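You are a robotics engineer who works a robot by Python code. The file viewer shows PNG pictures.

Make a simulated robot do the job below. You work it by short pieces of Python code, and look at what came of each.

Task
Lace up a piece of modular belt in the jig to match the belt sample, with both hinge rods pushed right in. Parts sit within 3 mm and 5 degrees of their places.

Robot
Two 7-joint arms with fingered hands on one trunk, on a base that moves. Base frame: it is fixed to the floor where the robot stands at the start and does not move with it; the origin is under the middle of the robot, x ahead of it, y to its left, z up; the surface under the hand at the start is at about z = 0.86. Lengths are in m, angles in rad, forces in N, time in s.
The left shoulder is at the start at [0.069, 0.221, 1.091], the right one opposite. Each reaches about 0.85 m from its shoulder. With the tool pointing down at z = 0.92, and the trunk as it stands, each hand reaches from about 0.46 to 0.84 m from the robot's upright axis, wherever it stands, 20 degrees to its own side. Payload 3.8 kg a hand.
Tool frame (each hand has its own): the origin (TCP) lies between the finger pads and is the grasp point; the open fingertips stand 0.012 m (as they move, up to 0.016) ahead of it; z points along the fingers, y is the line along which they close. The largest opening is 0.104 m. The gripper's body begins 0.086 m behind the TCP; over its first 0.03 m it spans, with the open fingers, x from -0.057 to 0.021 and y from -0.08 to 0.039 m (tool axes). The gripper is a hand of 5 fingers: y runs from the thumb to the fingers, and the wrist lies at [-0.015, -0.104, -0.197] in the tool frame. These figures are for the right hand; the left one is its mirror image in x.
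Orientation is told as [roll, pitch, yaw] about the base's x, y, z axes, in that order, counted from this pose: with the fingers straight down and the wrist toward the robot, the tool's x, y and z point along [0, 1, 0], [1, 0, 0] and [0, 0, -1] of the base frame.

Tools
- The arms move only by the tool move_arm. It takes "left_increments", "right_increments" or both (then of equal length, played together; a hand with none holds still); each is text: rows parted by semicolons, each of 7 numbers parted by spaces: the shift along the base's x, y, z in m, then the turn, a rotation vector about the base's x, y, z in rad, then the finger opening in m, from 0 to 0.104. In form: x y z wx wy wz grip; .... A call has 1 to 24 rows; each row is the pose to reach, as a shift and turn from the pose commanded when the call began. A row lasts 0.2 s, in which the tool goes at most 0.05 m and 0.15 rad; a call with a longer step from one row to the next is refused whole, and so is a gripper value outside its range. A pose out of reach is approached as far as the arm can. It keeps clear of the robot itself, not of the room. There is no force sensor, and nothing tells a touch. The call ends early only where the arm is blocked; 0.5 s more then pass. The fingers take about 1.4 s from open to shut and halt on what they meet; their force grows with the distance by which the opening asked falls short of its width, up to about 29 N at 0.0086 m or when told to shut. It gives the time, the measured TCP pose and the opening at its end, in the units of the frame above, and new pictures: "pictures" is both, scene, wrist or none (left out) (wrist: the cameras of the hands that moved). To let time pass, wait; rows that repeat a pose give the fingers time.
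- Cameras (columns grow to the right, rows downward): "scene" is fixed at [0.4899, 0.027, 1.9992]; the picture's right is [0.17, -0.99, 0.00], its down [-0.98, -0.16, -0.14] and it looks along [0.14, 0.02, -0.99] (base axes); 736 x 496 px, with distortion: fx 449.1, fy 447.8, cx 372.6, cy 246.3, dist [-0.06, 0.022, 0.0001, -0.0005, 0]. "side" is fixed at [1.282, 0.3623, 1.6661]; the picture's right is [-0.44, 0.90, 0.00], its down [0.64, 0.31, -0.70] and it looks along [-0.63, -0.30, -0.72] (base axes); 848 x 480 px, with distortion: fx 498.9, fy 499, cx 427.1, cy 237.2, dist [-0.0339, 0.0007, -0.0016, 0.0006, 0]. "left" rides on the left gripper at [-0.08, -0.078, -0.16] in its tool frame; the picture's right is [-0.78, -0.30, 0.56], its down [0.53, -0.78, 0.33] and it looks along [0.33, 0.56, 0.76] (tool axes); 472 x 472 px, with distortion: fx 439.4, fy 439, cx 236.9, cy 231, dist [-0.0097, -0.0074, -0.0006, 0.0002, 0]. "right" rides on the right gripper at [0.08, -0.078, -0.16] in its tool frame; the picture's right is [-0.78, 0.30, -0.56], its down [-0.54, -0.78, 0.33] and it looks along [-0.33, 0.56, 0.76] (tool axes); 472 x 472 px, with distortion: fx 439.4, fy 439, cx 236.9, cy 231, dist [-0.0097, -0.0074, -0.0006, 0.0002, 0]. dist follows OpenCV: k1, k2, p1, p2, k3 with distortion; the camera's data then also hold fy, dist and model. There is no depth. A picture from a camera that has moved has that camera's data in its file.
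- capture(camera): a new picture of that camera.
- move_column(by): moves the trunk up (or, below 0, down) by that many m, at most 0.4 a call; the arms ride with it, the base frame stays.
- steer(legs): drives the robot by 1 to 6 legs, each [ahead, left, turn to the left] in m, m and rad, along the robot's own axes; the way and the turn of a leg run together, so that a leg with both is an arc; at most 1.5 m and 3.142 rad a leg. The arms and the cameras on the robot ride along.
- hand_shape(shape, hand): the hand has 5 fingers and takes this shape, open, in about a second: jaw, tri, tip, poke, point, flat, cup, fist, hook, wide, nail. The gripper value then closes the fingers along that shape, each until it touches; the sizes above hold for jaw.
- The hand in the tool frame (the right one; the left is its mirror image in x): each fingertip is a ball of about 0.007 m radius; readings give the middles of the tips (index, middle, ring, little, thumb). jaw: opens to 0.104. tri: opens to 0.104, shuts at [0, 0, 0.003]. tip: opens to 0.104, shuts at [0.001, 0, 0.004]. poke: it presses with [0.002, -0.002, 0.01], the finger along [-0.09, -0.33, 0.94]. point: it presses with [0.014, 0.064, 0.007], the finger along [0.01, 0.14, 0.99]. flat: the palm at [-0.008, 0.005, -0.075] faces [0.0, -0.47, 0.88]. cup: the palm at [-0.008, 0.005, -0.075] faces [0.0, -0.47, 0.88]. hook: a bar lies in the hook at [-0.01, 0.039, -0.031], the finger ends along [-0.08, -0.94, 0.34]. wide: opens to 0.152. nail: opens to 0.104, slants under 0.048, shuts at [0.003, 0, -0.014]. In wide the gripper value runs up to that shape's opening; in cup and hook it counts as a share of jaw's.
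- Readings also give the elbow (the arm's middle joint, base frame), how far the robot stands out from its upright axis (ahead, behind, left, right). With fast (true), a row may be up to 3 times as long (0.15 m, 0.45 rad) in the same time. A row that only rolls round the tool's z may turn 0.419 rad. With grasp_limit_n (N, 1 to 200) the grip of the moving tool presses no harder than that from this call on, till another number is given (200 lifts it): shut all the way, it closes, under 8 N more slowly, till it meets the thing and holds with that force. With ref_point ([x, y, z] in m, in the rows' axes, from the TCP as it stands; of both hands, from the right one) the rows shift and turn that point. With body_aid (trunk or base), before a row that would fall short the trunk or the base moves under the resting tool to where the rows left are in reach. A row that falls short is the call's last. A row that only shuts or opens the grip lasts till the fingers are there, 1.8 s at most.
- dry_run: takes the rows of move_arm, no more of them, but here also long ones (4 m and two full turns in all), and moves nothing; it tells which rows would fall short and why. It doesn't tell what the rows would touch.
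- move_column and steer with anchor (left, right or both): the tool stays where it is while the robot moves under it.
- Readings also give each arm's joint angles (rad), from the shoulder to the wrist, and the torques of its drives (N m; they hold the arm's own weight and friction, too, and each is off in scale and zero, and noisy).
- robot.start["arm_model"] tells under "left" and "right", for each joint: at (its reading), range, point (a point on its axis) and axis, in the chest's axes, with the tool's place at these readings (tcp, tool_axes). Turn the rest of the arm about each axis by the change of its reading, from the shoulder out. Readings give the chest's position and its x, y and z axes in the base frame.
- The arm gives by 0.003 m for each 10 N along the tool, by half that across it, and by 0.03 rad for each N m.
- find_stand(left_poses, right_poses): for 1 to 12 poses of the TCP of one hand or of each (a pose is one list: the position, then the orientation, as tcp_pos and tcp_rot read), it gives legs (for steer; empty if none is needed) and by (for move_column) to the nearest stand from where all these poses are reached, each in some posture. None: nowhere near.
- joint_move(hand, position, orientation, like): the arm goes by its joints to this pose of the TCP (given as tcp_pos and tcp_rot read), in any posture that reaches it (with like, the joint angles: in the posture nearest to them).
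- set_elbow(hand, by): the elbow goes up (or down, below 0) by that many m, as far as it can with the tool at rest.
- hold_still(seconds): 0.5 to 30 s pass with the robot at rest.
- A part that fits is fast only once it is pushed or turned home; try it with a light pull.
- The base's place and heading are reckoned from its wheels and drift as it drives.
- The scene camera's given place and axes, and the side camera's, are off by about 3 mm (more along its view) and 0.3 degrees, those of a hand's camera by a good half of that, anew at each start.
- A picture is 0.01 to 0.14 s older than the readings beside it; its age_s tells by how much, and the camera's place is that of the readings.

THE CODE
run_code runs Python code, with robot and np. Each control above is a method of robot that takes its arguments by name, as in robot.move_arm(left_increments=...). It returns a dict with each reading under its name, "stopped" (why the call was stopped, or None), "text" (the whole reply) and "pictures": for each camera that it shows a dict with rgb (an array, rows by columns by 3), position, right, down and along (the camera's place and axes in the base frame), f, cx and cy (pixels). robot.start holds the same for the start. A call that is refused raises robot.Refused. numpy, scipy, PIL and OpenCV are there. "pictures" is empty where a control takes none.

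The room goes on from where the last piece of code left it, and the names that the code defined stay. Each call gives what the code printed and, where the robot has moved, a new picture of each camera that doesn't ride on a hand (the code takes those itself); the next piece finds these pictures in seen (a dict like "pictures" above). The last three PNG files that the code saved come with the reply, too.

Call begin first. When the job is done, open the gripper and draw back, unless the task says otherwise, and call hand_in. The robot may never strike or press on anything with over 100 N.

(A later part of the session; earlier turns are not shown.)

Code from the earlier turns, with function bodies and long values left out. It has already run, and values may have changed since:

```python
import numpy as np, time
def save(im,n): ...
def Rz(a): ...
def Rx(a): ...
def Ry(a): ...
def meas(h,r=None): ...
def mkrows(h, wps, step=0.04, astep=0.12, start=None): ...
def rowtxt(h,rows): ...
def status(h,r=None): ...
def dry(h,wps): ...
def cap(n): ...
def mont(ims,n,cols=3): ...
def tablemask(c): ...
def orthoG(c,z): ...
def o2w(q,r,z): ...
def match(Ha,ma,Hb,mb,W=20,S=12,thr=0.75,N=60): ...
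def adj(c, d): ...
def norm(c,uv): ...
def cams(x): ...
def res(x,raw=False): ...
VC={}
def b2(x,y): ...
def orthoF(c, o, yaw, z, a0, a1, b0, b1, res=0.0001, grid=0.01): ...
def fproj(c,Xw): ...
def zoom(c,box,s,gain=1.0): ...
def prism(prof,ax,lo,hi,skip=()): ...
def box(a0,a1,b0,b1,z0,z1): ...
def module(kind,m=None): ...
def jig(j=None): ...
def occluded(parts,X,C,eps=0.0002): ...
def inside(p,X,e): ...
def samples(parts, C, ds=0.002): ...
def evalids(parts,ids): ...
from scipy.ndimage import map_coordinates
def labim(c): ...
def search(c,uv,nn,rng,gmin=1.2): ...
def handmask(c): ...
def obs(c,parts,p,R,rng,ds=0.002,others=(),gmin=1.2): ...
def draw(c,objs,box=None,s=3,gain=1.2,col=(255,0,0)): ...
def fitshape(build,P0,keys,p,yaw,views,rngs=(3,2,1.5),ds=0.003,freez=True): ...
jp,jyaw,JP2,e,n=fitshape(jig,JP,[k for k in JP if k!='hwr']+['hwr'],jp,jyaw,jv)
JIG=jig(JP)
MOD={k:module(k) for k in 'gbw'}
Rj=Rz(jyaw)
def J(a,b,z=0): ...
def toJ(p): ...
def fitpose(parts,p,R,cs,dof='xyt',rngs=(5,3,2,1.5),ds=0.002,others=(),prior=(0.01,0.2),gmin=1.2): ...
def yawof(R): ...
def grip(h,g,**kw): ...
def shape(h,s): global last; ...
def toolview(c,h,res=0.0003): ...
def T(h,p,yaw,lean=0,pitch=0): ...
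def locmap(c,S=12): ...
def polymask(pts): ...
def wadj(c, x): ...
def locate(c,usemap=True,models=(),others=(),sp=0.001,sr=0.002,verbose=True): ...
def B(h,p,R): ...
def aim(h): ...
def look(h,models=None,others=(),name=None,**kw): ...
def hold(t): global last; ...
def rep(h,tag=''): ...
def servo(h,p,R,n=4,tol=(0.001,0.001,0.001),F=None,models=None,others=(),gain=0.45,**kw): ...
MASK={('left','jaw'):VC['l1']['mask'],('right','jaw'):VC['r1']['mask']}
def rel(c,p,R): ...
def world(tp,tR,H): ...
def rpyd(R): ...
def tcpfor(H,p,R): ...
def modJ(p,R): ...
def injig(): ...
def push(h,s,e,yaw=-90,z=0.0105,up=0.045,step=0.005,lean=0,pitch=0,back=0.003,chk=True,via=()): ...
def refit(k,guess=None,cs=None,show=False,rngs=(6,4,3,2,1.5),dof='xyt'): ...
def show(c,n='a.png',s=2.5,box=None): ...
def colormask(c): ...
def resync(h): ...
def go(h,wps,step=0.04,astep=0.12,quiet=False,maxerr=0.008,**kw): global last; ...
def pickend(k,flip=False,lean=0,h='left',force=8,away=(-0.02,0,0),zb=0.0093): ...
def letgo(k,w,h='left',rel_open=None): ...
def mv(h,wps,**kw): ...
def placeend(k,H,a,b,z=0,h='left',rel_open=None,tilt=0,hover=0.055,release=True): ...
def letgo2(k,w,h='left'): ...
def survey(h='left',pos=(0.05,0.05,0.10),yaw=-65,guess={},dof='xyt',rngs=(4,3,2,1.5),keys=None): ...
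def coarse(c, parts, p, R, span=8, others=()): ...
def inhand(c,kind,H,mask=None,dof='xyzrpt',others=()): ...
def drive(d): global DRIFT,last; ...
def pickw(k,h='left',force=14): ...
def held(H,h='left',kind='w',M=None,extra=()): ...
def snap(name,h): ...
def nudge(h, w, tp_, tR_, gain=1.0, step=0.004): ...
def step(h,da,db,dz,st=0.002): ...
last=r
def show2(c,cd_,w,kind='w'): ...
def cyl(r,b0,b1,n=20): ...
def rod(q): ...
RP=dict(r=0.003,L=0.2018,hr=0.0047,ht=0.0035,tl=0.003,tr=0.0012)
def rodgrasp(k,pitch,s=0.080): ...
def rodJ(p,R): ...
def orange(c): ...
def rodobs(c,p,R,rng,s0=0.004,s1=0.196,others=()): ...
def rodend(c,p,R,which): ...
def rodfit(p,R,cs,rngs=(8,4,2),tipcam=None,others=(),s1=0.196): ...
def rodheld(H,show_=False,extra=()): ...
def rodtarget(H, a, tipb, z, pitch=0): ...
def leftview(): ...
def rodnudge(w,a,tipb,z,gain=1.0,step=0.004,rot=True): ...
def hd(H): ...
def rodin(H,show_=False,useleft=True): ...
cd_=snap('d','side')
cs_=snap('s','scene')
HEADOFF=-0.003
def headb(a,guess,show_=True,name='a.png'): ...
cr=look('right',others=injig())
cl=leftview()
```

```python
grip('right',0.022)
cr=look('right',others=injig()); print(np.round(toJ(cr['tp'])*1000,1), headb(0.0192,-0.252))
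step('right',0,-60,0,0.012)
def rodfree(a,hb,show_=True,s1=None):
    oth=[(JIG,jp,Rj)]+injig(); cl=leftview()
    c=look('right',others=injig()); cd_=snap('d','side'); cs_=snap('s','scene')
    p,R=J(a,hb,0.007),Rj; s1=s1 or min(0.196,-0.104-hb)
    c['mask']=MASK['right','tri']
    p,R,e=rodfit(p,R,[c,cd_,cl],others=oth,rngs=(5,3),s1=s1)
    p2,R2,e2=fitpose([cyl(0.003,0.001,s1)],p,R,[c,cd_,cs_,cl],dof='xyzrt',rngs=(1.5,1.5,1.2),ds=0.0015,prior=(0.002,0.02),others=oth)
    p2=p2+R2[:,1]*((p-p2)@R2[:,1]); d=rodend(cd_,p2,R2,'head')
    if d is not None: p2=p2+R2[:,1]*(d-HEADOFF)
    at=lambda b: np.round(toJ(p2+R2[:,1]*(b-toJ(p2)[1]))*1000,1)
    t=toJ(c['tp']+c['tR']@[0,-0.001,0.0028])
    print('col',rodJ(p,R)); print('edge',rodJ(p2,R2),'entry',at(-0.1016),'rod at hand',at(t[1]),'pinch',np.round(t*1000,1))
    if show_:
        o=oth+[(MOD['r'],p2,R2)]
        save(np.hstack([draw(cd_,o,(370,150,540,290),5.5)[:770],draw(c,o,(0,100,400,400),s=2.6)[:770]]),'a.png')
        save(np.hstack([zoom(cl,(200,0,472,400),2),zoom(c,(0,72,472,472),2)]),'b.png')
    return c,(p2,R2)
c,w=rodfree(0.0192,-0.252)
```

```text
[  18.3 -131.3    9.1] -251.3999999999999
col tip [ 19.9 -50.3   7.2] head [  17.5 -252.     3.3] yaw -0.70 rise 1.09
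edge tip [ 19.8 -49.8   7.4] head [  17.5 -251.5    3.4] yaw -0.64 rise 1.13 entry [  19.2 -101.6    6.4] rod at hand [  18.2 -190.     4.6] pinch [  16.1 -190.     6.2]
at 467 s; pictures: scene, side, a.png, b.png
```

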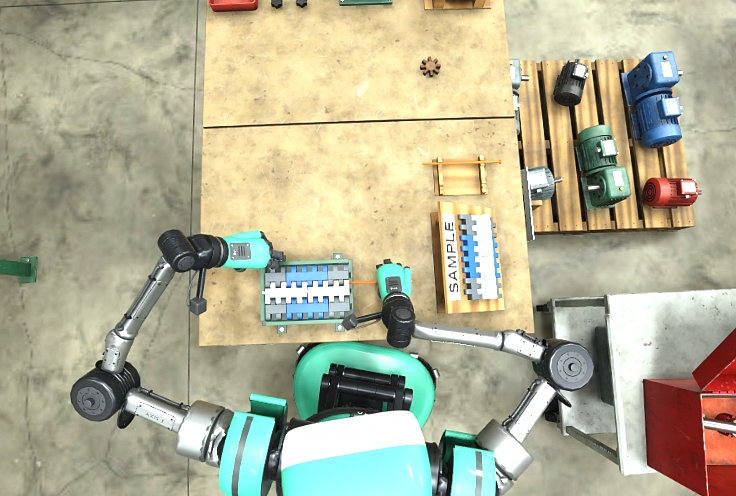

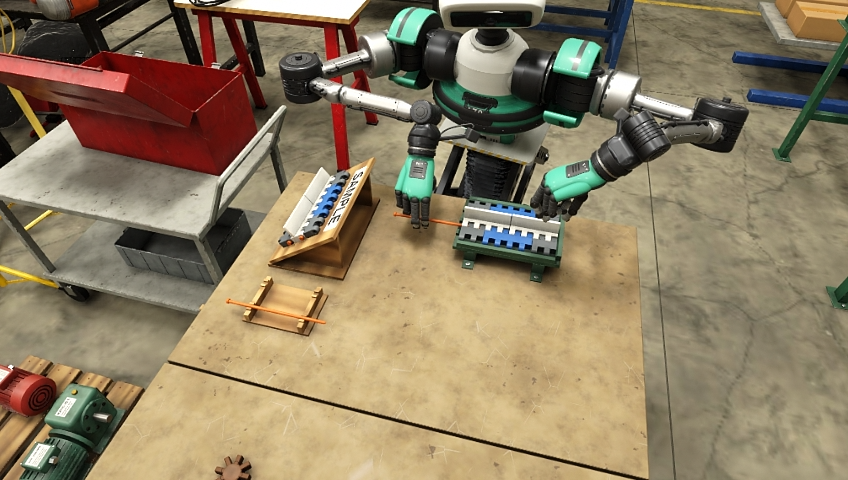

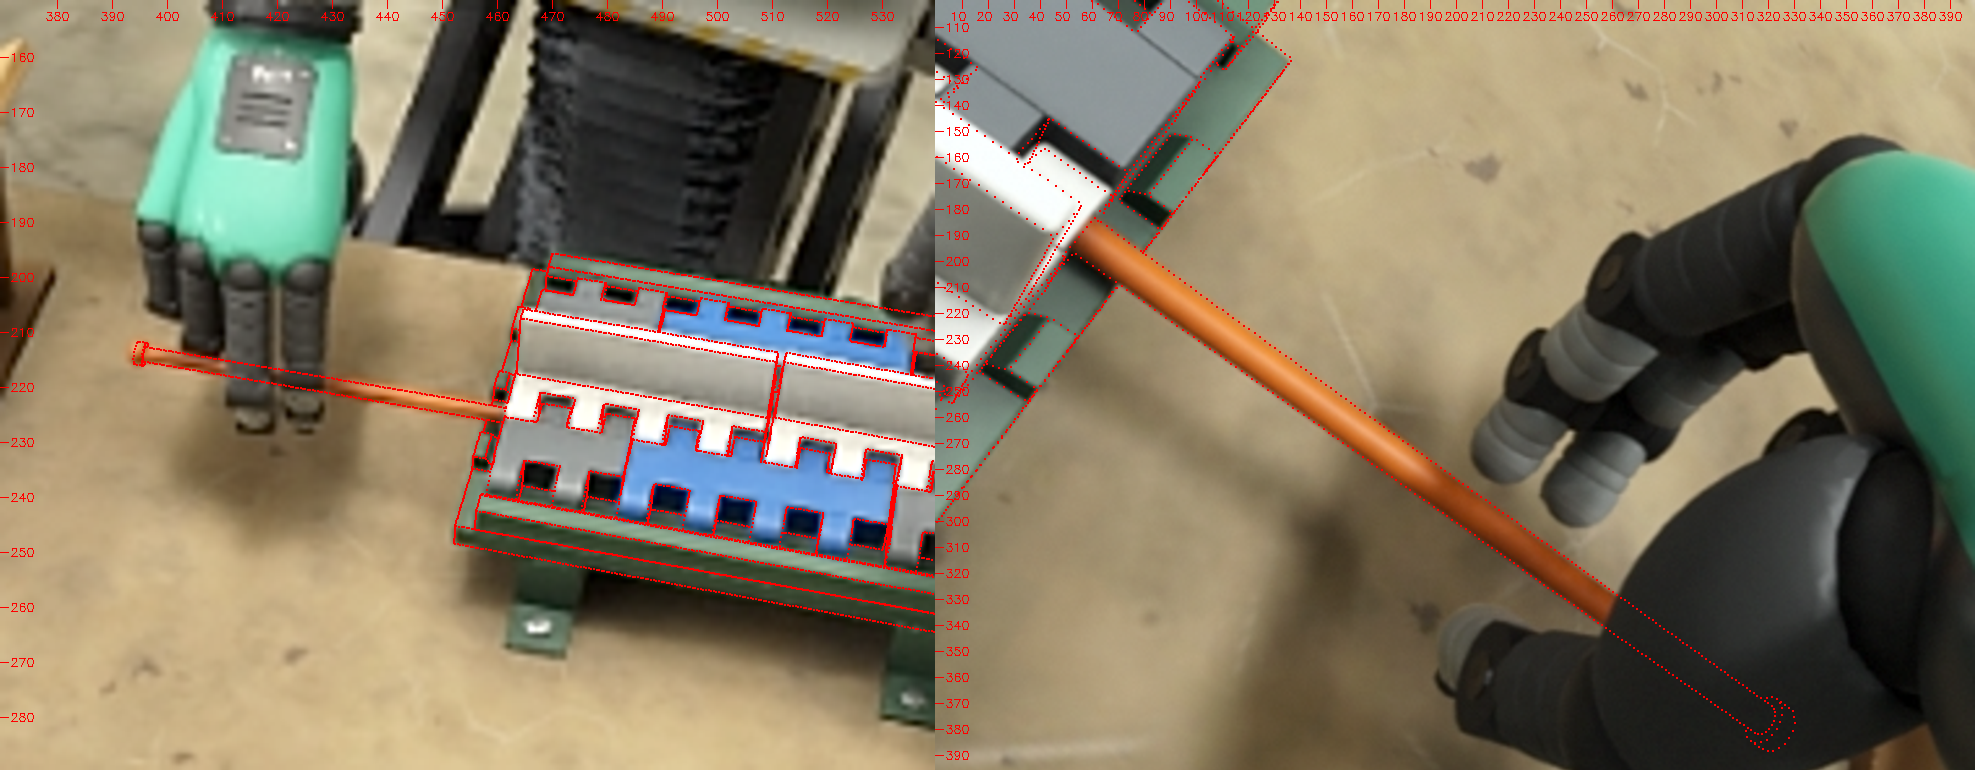

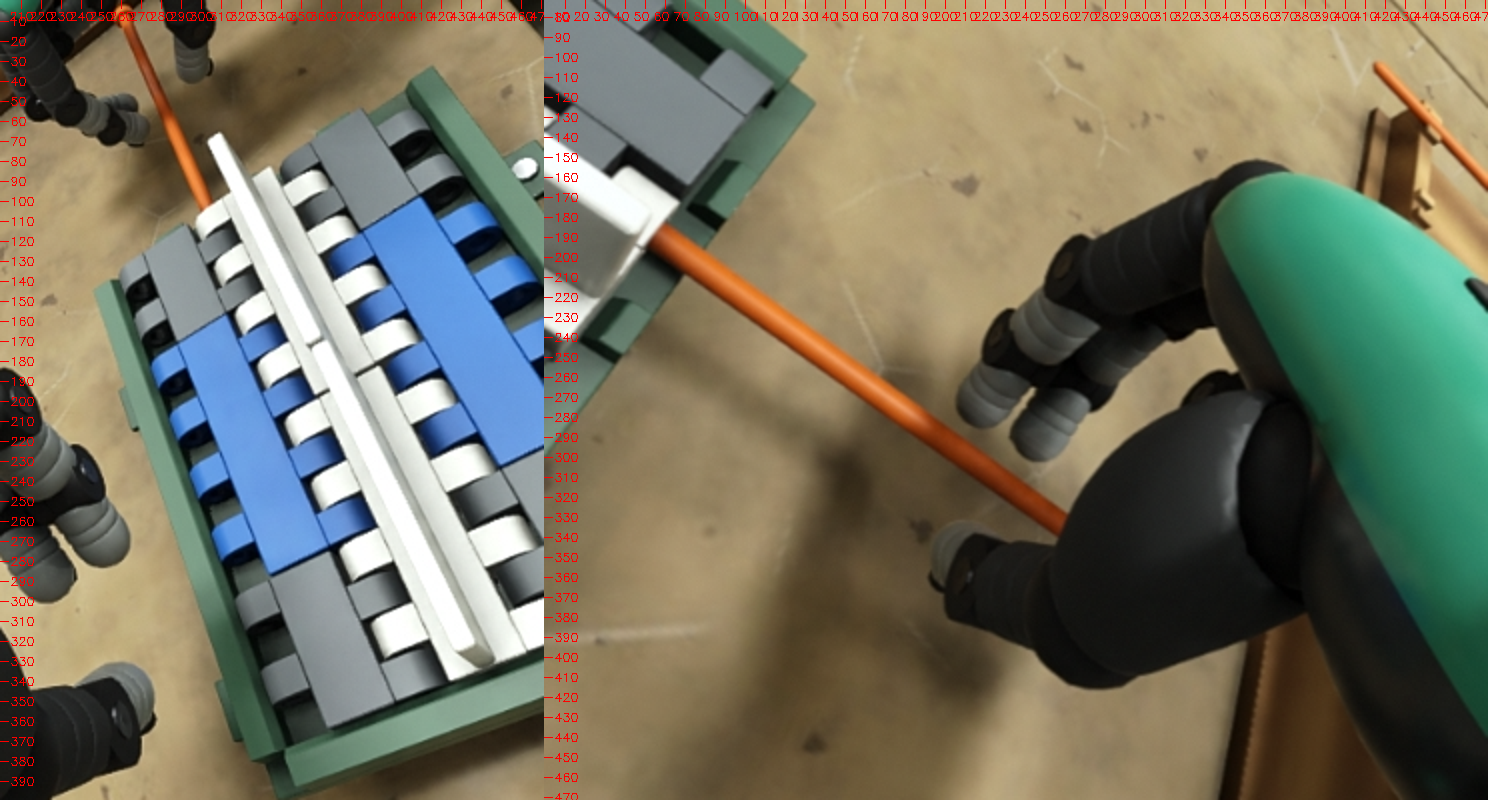

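```python
step('right',1.6,0,-1.2)
cr=look('right',others=injig()); print(np.round(toJ(cr['tp']+cr['tR']@[0,-0.001,0.0028])*1000,1))
r=grip('right',0.0,grasp_limit_n=12); print(r['right_opening'] if 'right_opening' in r else [k for k in r.keys()])
c,w=rodfree(0.0192,-0.252)
```

```text
[  18.2 -189.9    4.7]
0.0006
col tip [ 19.5 -50.4   7.1] head [  21.3 -252.    16.4] yaw 0.50 rise -2.66
edge tip [ 19.2 -49.4   7.7] head [  21.5 -251.    15.7] yaw 0.65 rise -2.27 entry [  19.8 -101.7    9.8] rod at hand [  20.8 -190.    13.3] pinch [  18.4 -190.     4.6]
at 469 s; pictures: scene, side, a.png, b.png
```

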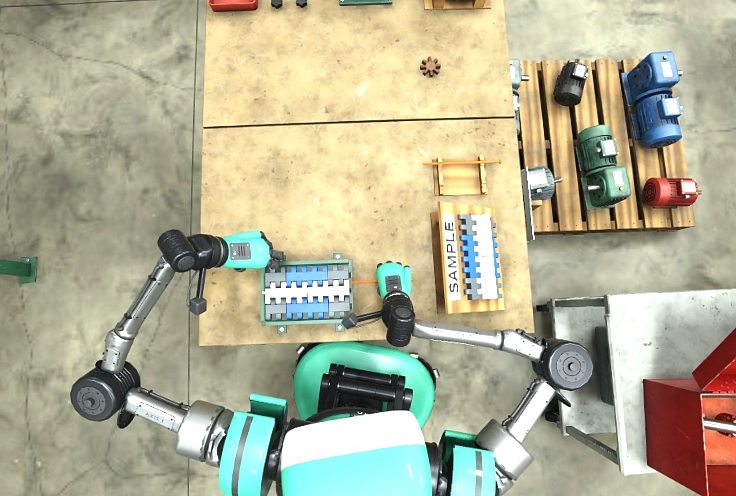

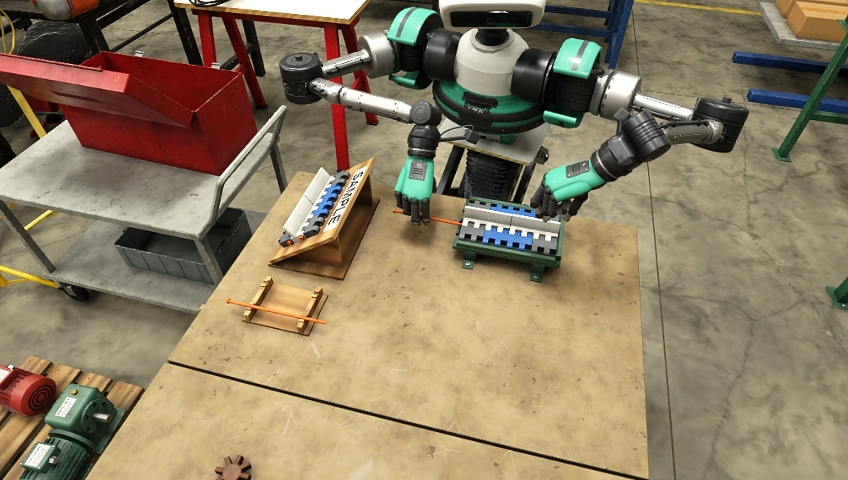

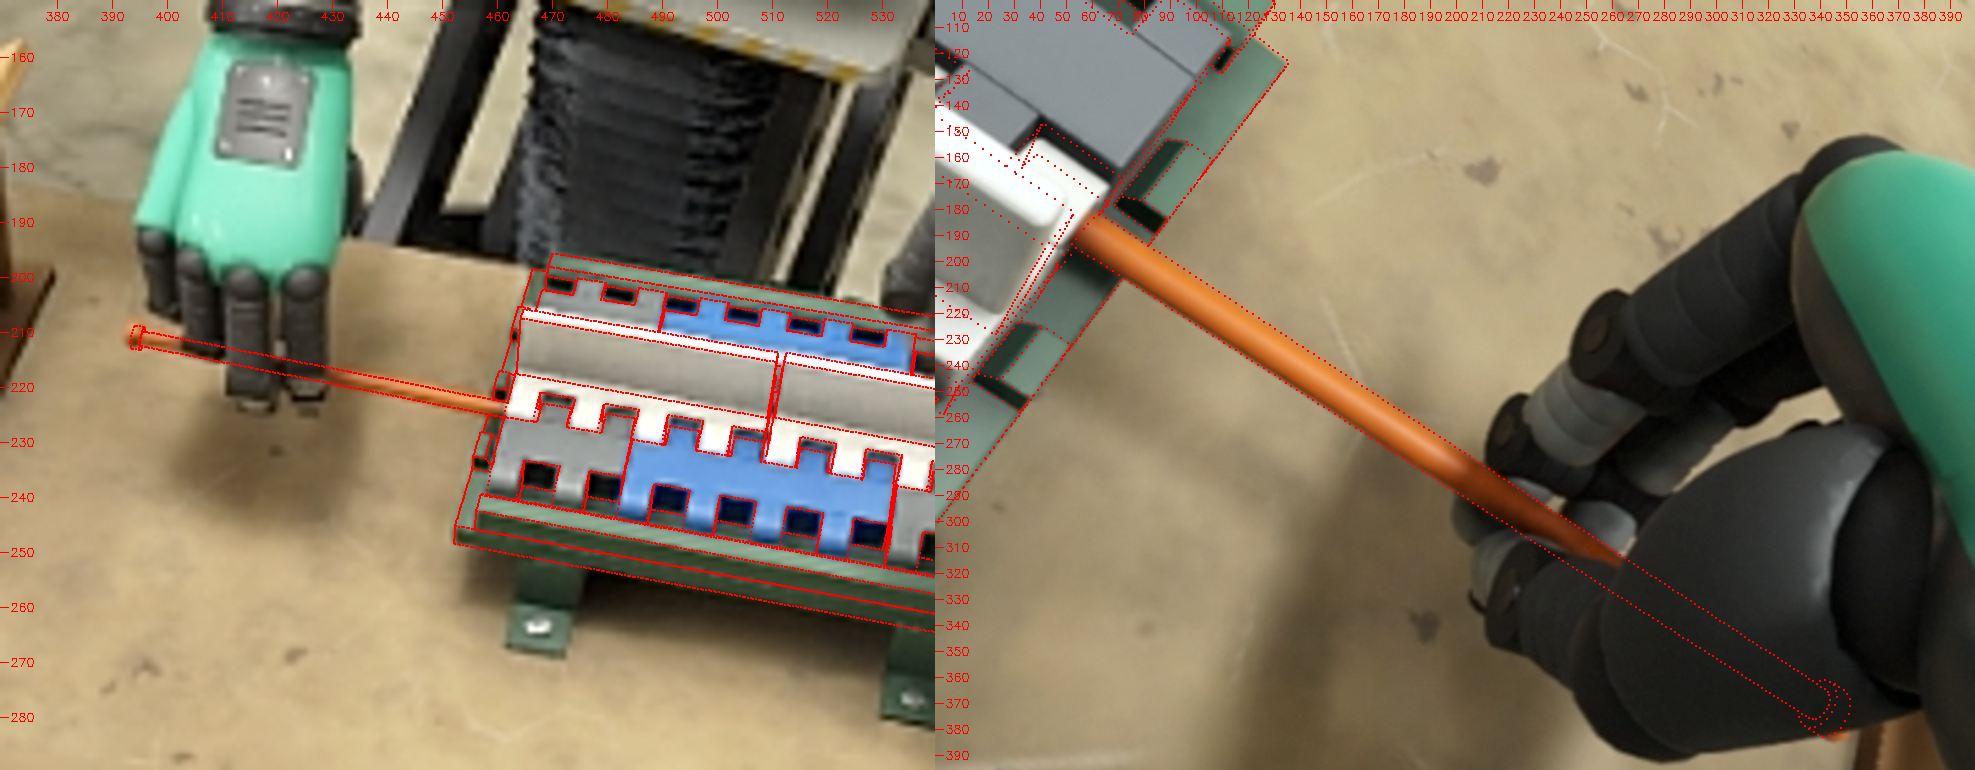

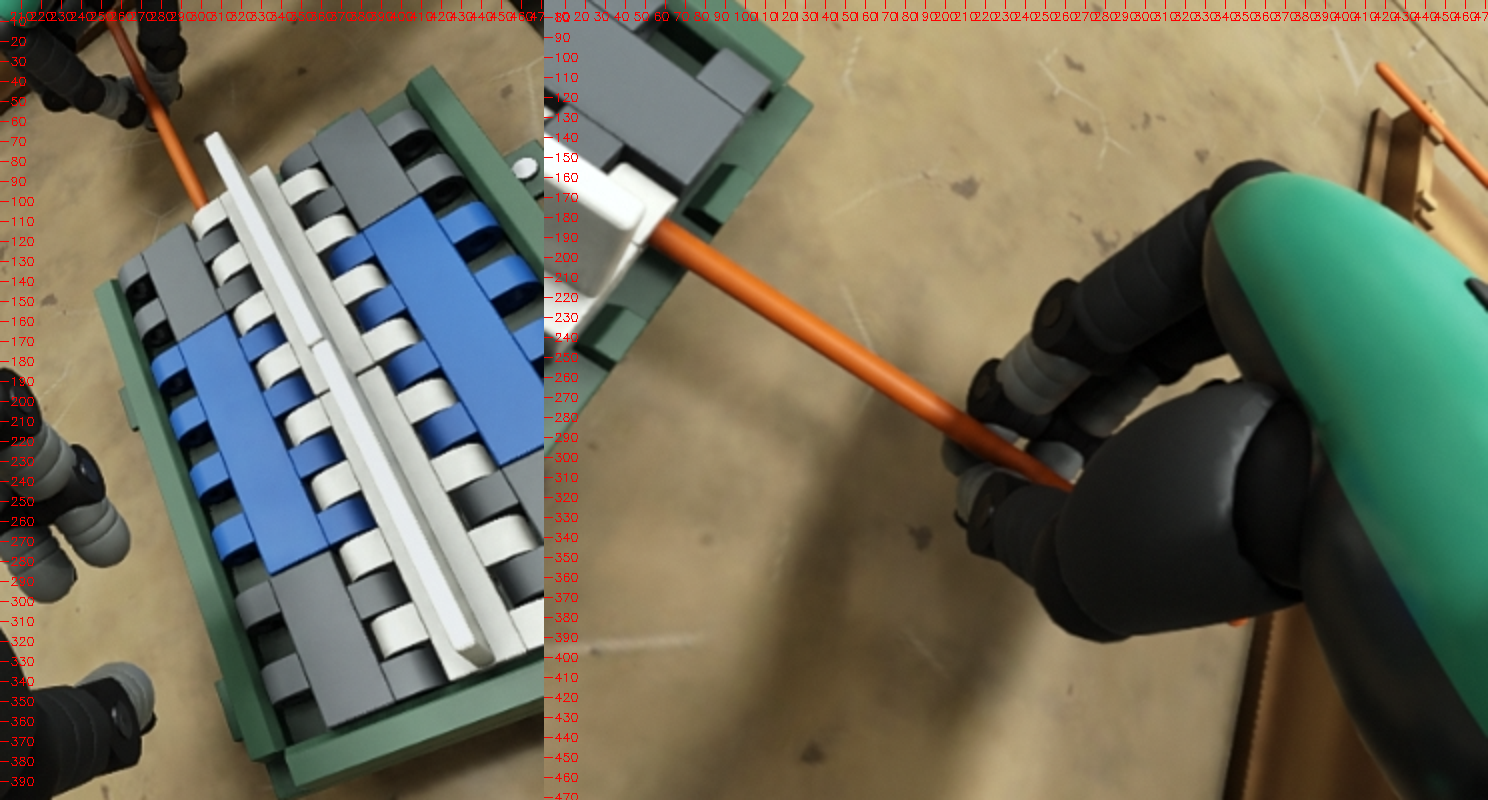

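```python
print({k:v for k,v in last.items() if 'tip' in k})
r=grip('right',0.012); print(r['right_opening'],{k:v for k,v in last.items() if 'tip' in k and 'right' in k})
c,w=rodfree(0.0192,-0.252)
```

```text
{'left_fingertips': [[-0.0085, 0.0185, 0.0038], [0.0078, 0.0175, 0.0039], [0.0245, -0.0078, -0.0559], [0.0359, -0.0084, -0.0616], [0.0001, -0.018, 0.002]], 'right_fingertips': [[0.0085, 0.0036, 0.0031], [-0.0101, 0.002, 0.0021], [-0.0249, -0.0069, -0.0601], [-0.0363, -0.0075, -0.0648], [0.0016, -0.0049, 0.0011]]}
0.0111 {'right_fingertips': [[0.009, 0.0128, 0.0036], [-0.0088, 0.0123, 0.0043], [-0.0245, -0.0076, -0.0547], [-0.0355, -0.0079, -0.0616], [-0.0004, -0.0145, 0.0021]]}
col tip [ 19.8 -50.2   7. ] head [  19.6 -252.     3. ] yaw -0.06 rise 1.16
edge tip [ 19.6 -49.9   7.7] head [  19.7 -251.6    2.4] yaw 0.01 rise 1.50 entry [  19.7 -101.7    6.3] rod at hand [  19.7 -189.9    4. ] pinch [  18.3 -189.9    4.7]
at 470 s; pictures: scene, side, a.png, b.png
```

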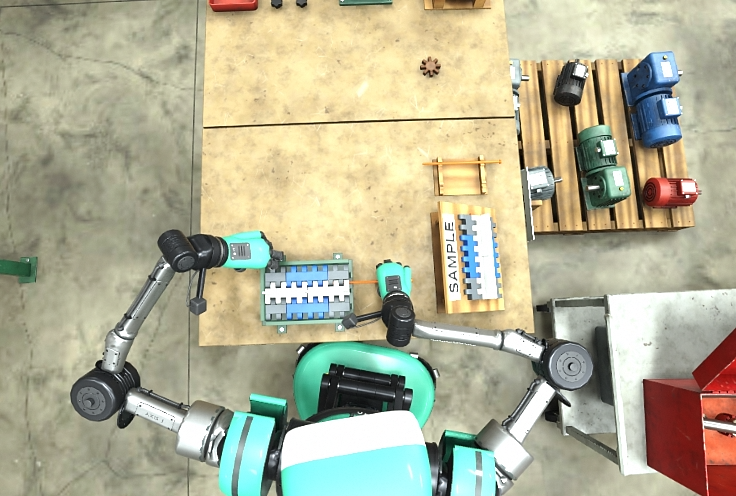

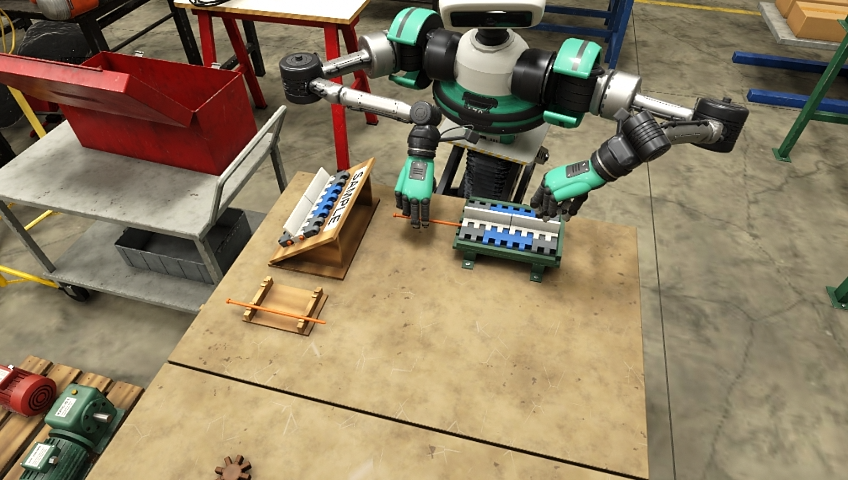

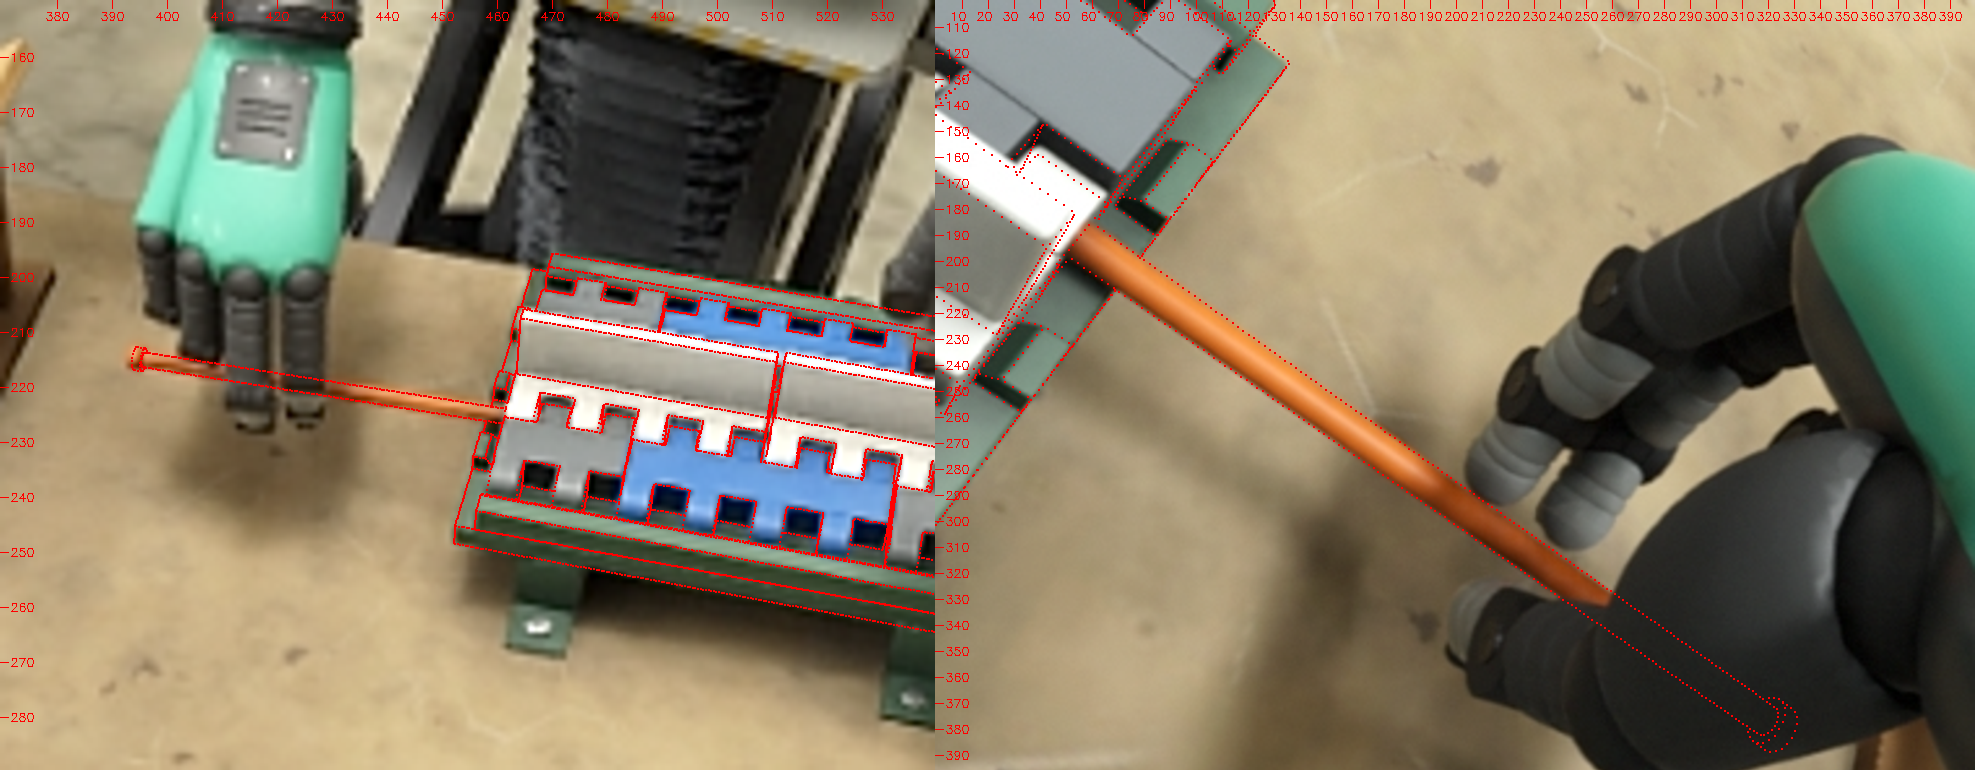

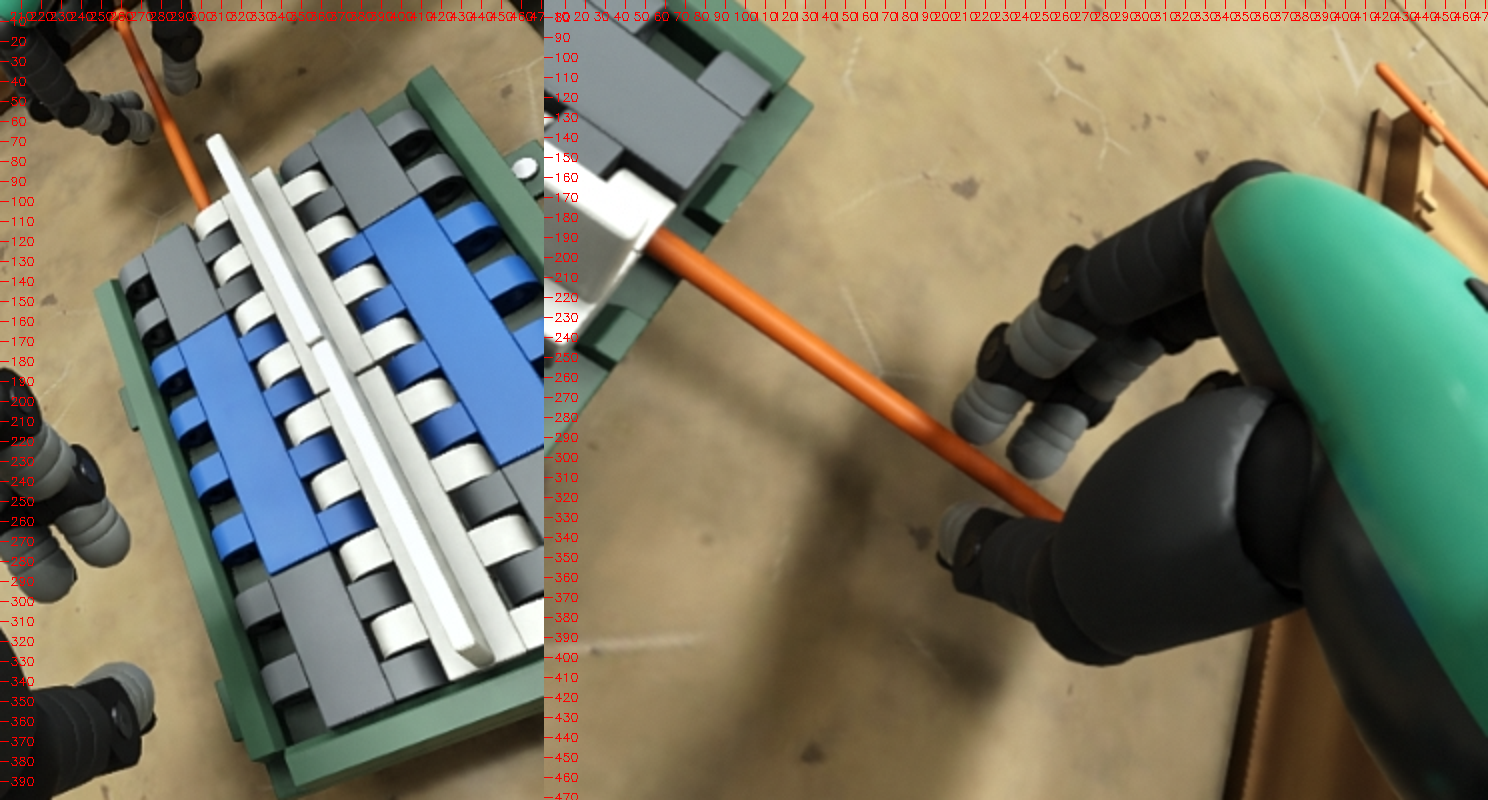

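```python
step('right',0.8,0,0.9)
cr=look('right',others=injig()); print(np.round(toJ(cr['tp']+cr['tR']@[0,-0.001,0.0028])*1000,1))
r=grip('right',0.0,grasp_limit_n=5); print(r['right_opening'],r['right_fingertips'])
c,w=rodfree(0.0192,-0.252)
```

```text
[  18.6 -191.5    5.5]
0.0036 [[0.009, 0.0086, 0.0036], [-0.0081, 0.0074, 0.0036], [-0.0246, -0.0068, -0.0569], [-0.0359, -0.0078, -0.0617], [0.0, -0.0087, 0.003]]
col tip [ 19.9 -50.2   6.2] head [  19.8 -252.     5. ] yaw -0.03 rise 0.35
edge tip [ 19.5 -50.    7.2] head [  19.8 -251.8    4.6] yaw 0.09 rise 0.72 entry [  19.6 -101.6    6.5] rod at hand [  19.7 -191.4    5.4] pinch [  18.7 -191.4    5.5]
at 472 s; pictures: scene, side, a.png, b.png
```

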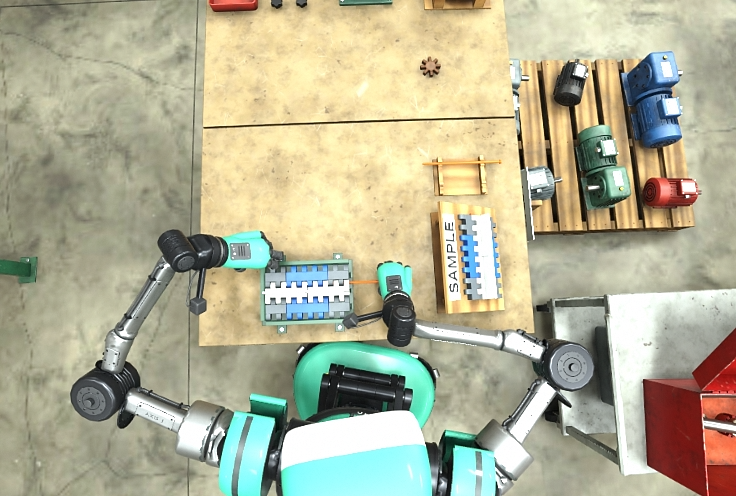

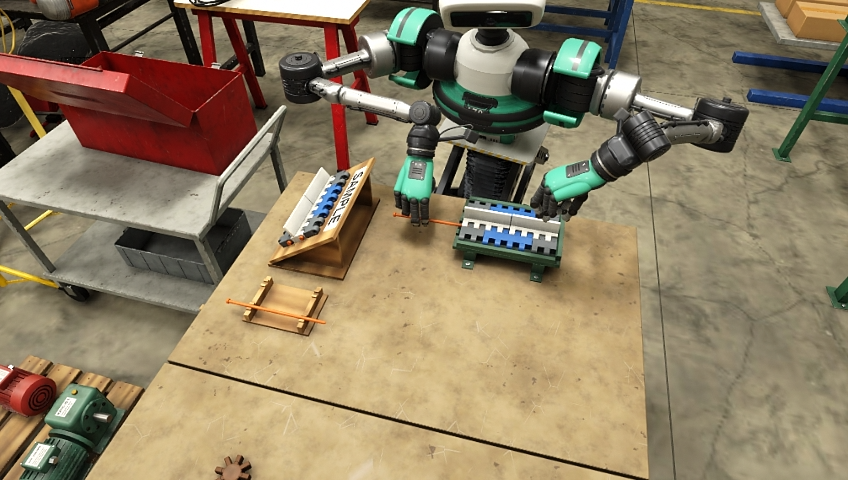

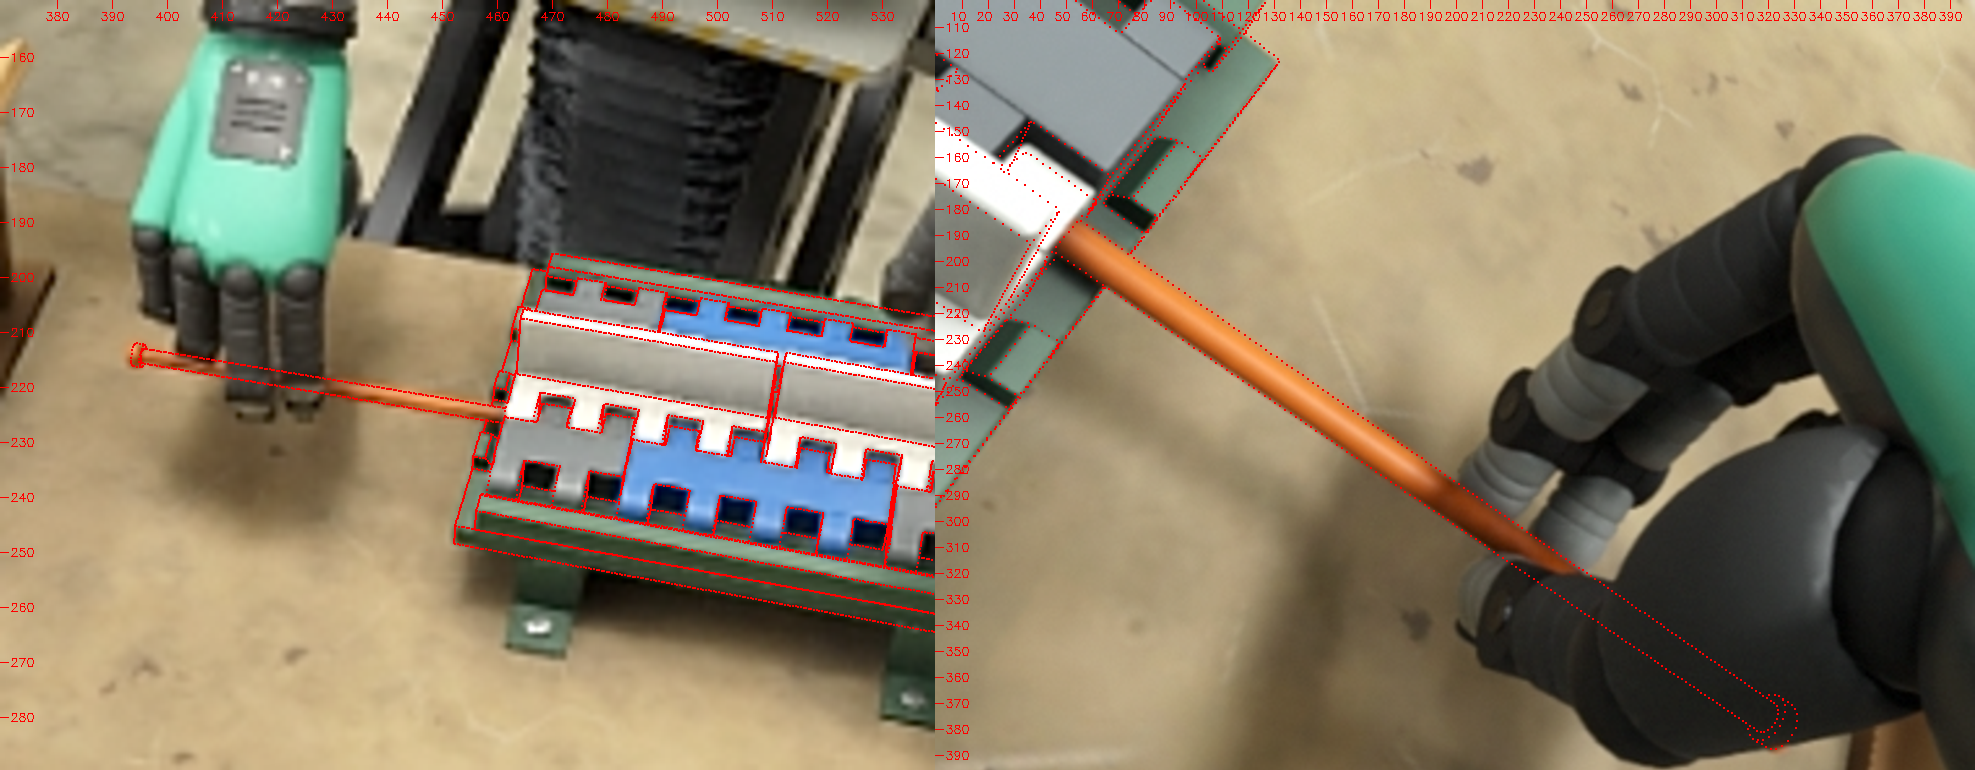

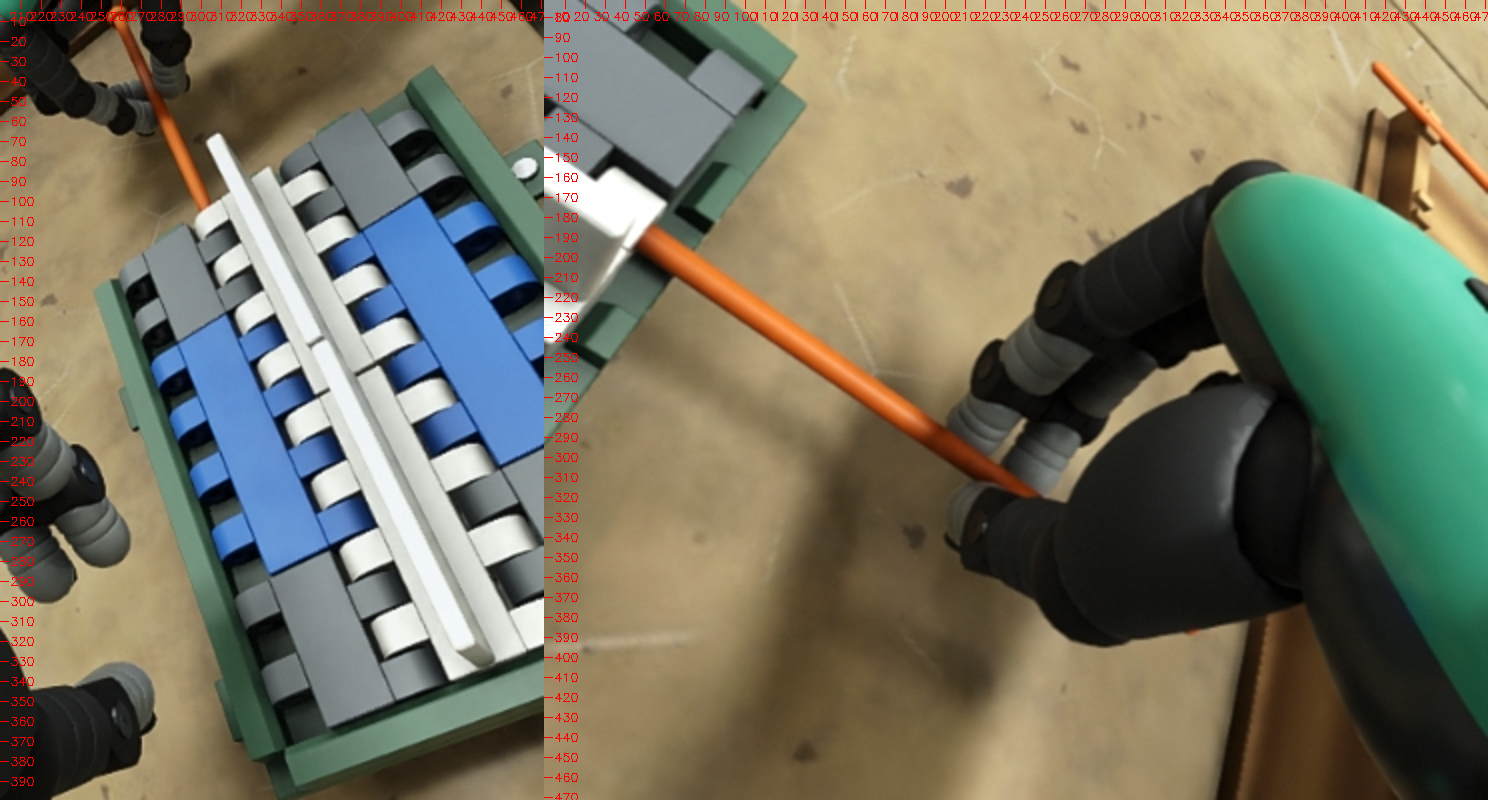

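```python
def feed(a,hb,dbs,za=0.0068,da=None):
    for db in dbs:
        c=VC['right']; t=toJ(c['tp']+c['tR']@[0,-0.001,0.0028])
        ea=np.clip(((da if da is not None else a-0.0008)-t[0])*1000*0.6,-0.8,0.8); ez=np.clip((za-t[2])*1000*0.6,-0.8,0.8)
        step('right',ea,db,ez,0.003)
        c=look('right',others=injig()); t2=toJ(c['tp']+c['tR']@[0,-0.001,0.0028]); h=headb(a,hb+db*1e-3)
        print('pinch',np.round(t2*1000,1),'moved',round((t2[1]-t[1])*1000,1),'head',h,'exp',round(hb*1000+db,1),'open',last['right_opening'])
        if h is None or h<hb*1000+db-3: print('LAG'); return hb if h is None else h*1e-3
        hb=h*1e-3
    return hb
def views():
    cl=leftview(); cr=look('right',others=injig()); cd_=snap('d','side')
    save(zoom(cd_,(370,160,580,290),5.5),'a.png')
    save(np.hstack([zoom(cl,(200,0,472,400),2),zoom(cr,(0,72,400,472),2)]),'b.png')
hb=feed(0.0192,-0.2518,[8,12,15]); views()
```

```text
pinch [  20.4 -183.1    6.4] moved 8.4 head None exp -243.8 open 0.003
LAG
at 473 s; pictures: scene, side, a.png, b.png
```

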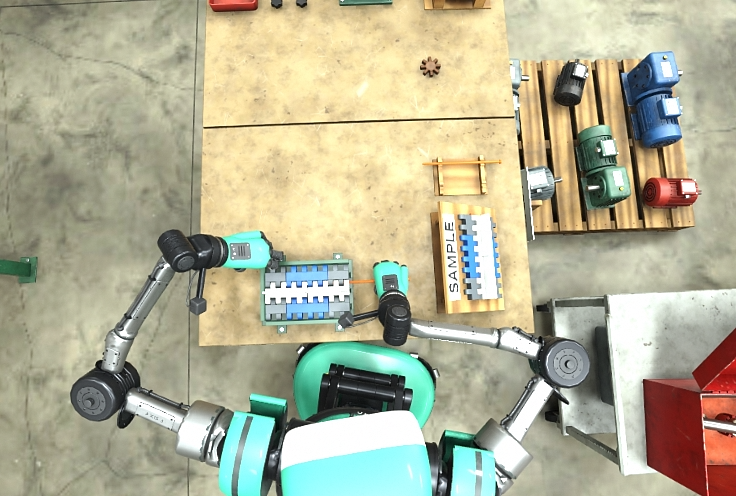

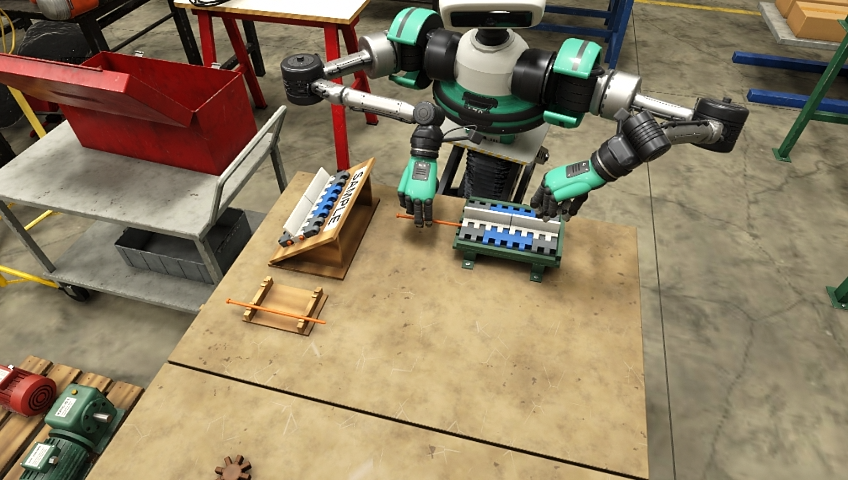

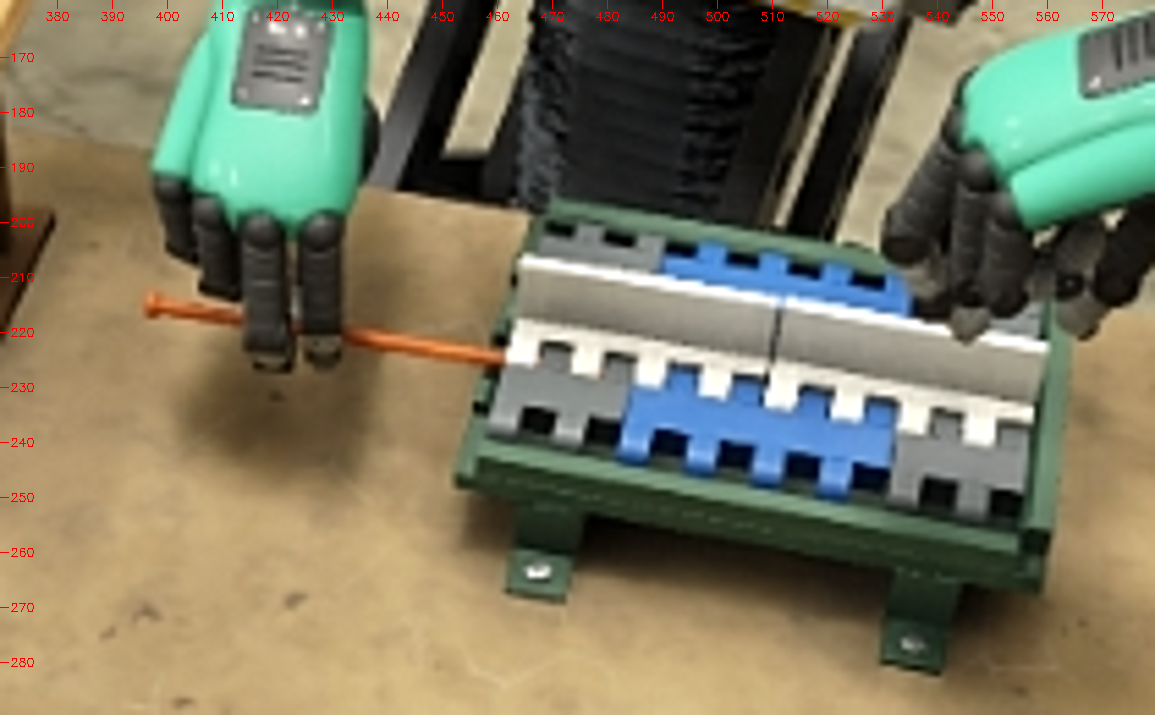

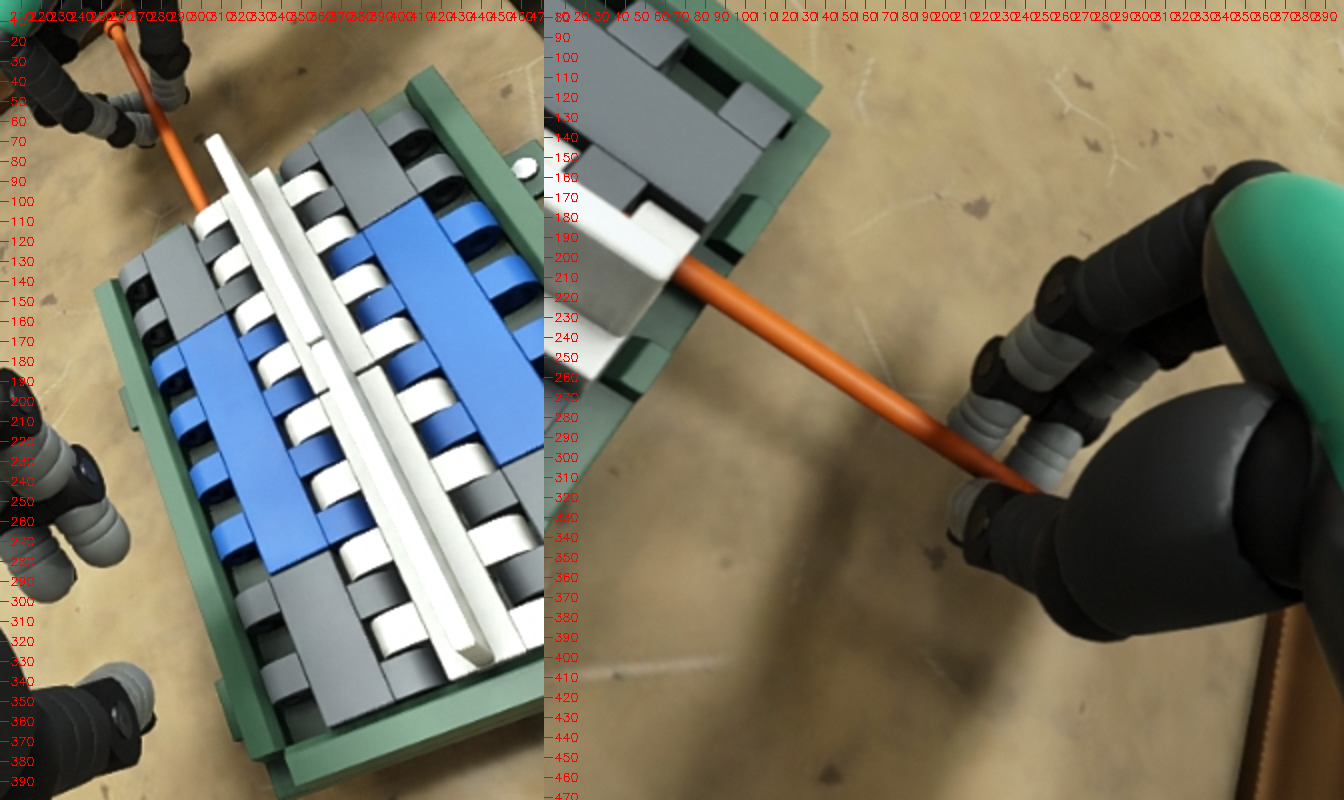

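```python
def headb(a,guess):
    c=snap('d','side'); O=orange(c); ss=np.arange(-0.014,0.014,0.0002); best=None
    prof=[]
    for da in np.arange(-0.009,0.0091,0.001):
        uv=fproj(c,np.array([J(a+da,guess-RP['ht']-s,0.007) for s in ss])); prof.append(map_coordinates(O,[uv[:,1],uv[:,0]],order=1))
    prof=np.array(prof); k=np.argmax(prof[:,30:75].mean(1)); v=prof[k]
    if v[40:60].mean()<0.15 and v[:20].mean()<0.15: return None
    thr=(min(np.sort(v)[-20:].mean(),0.33)+np.median(v[-15:]))/2; j=len(v)-np.argmax(v[::-1]>thr)
    if j>=len(ss): return None
    headb.da=round(-9+k,1)
    return round((guess-ss[j]-HEADOFF)*1000,1)
print(headb(0.0192,-0.2438),headb.da)
hb=feed(0.0192,-0.2438,[10,12,14]); views()
```

```text
-242.4 7
pinch [  19.2 -172.7    6.1] moved 10.4 head -232.0 exp -233.8 open 0.0028
pinch [  18.3 -160.9    7.5] moved 11.8 head -221.0 exp -220.0 open 0.0028
pinch [  18.7 -146.8    6.9] moved 14.1 head -206.0 exp -207.0 open 0.0028
at 477 s; pictures: scene, side, a.png, b.png
```

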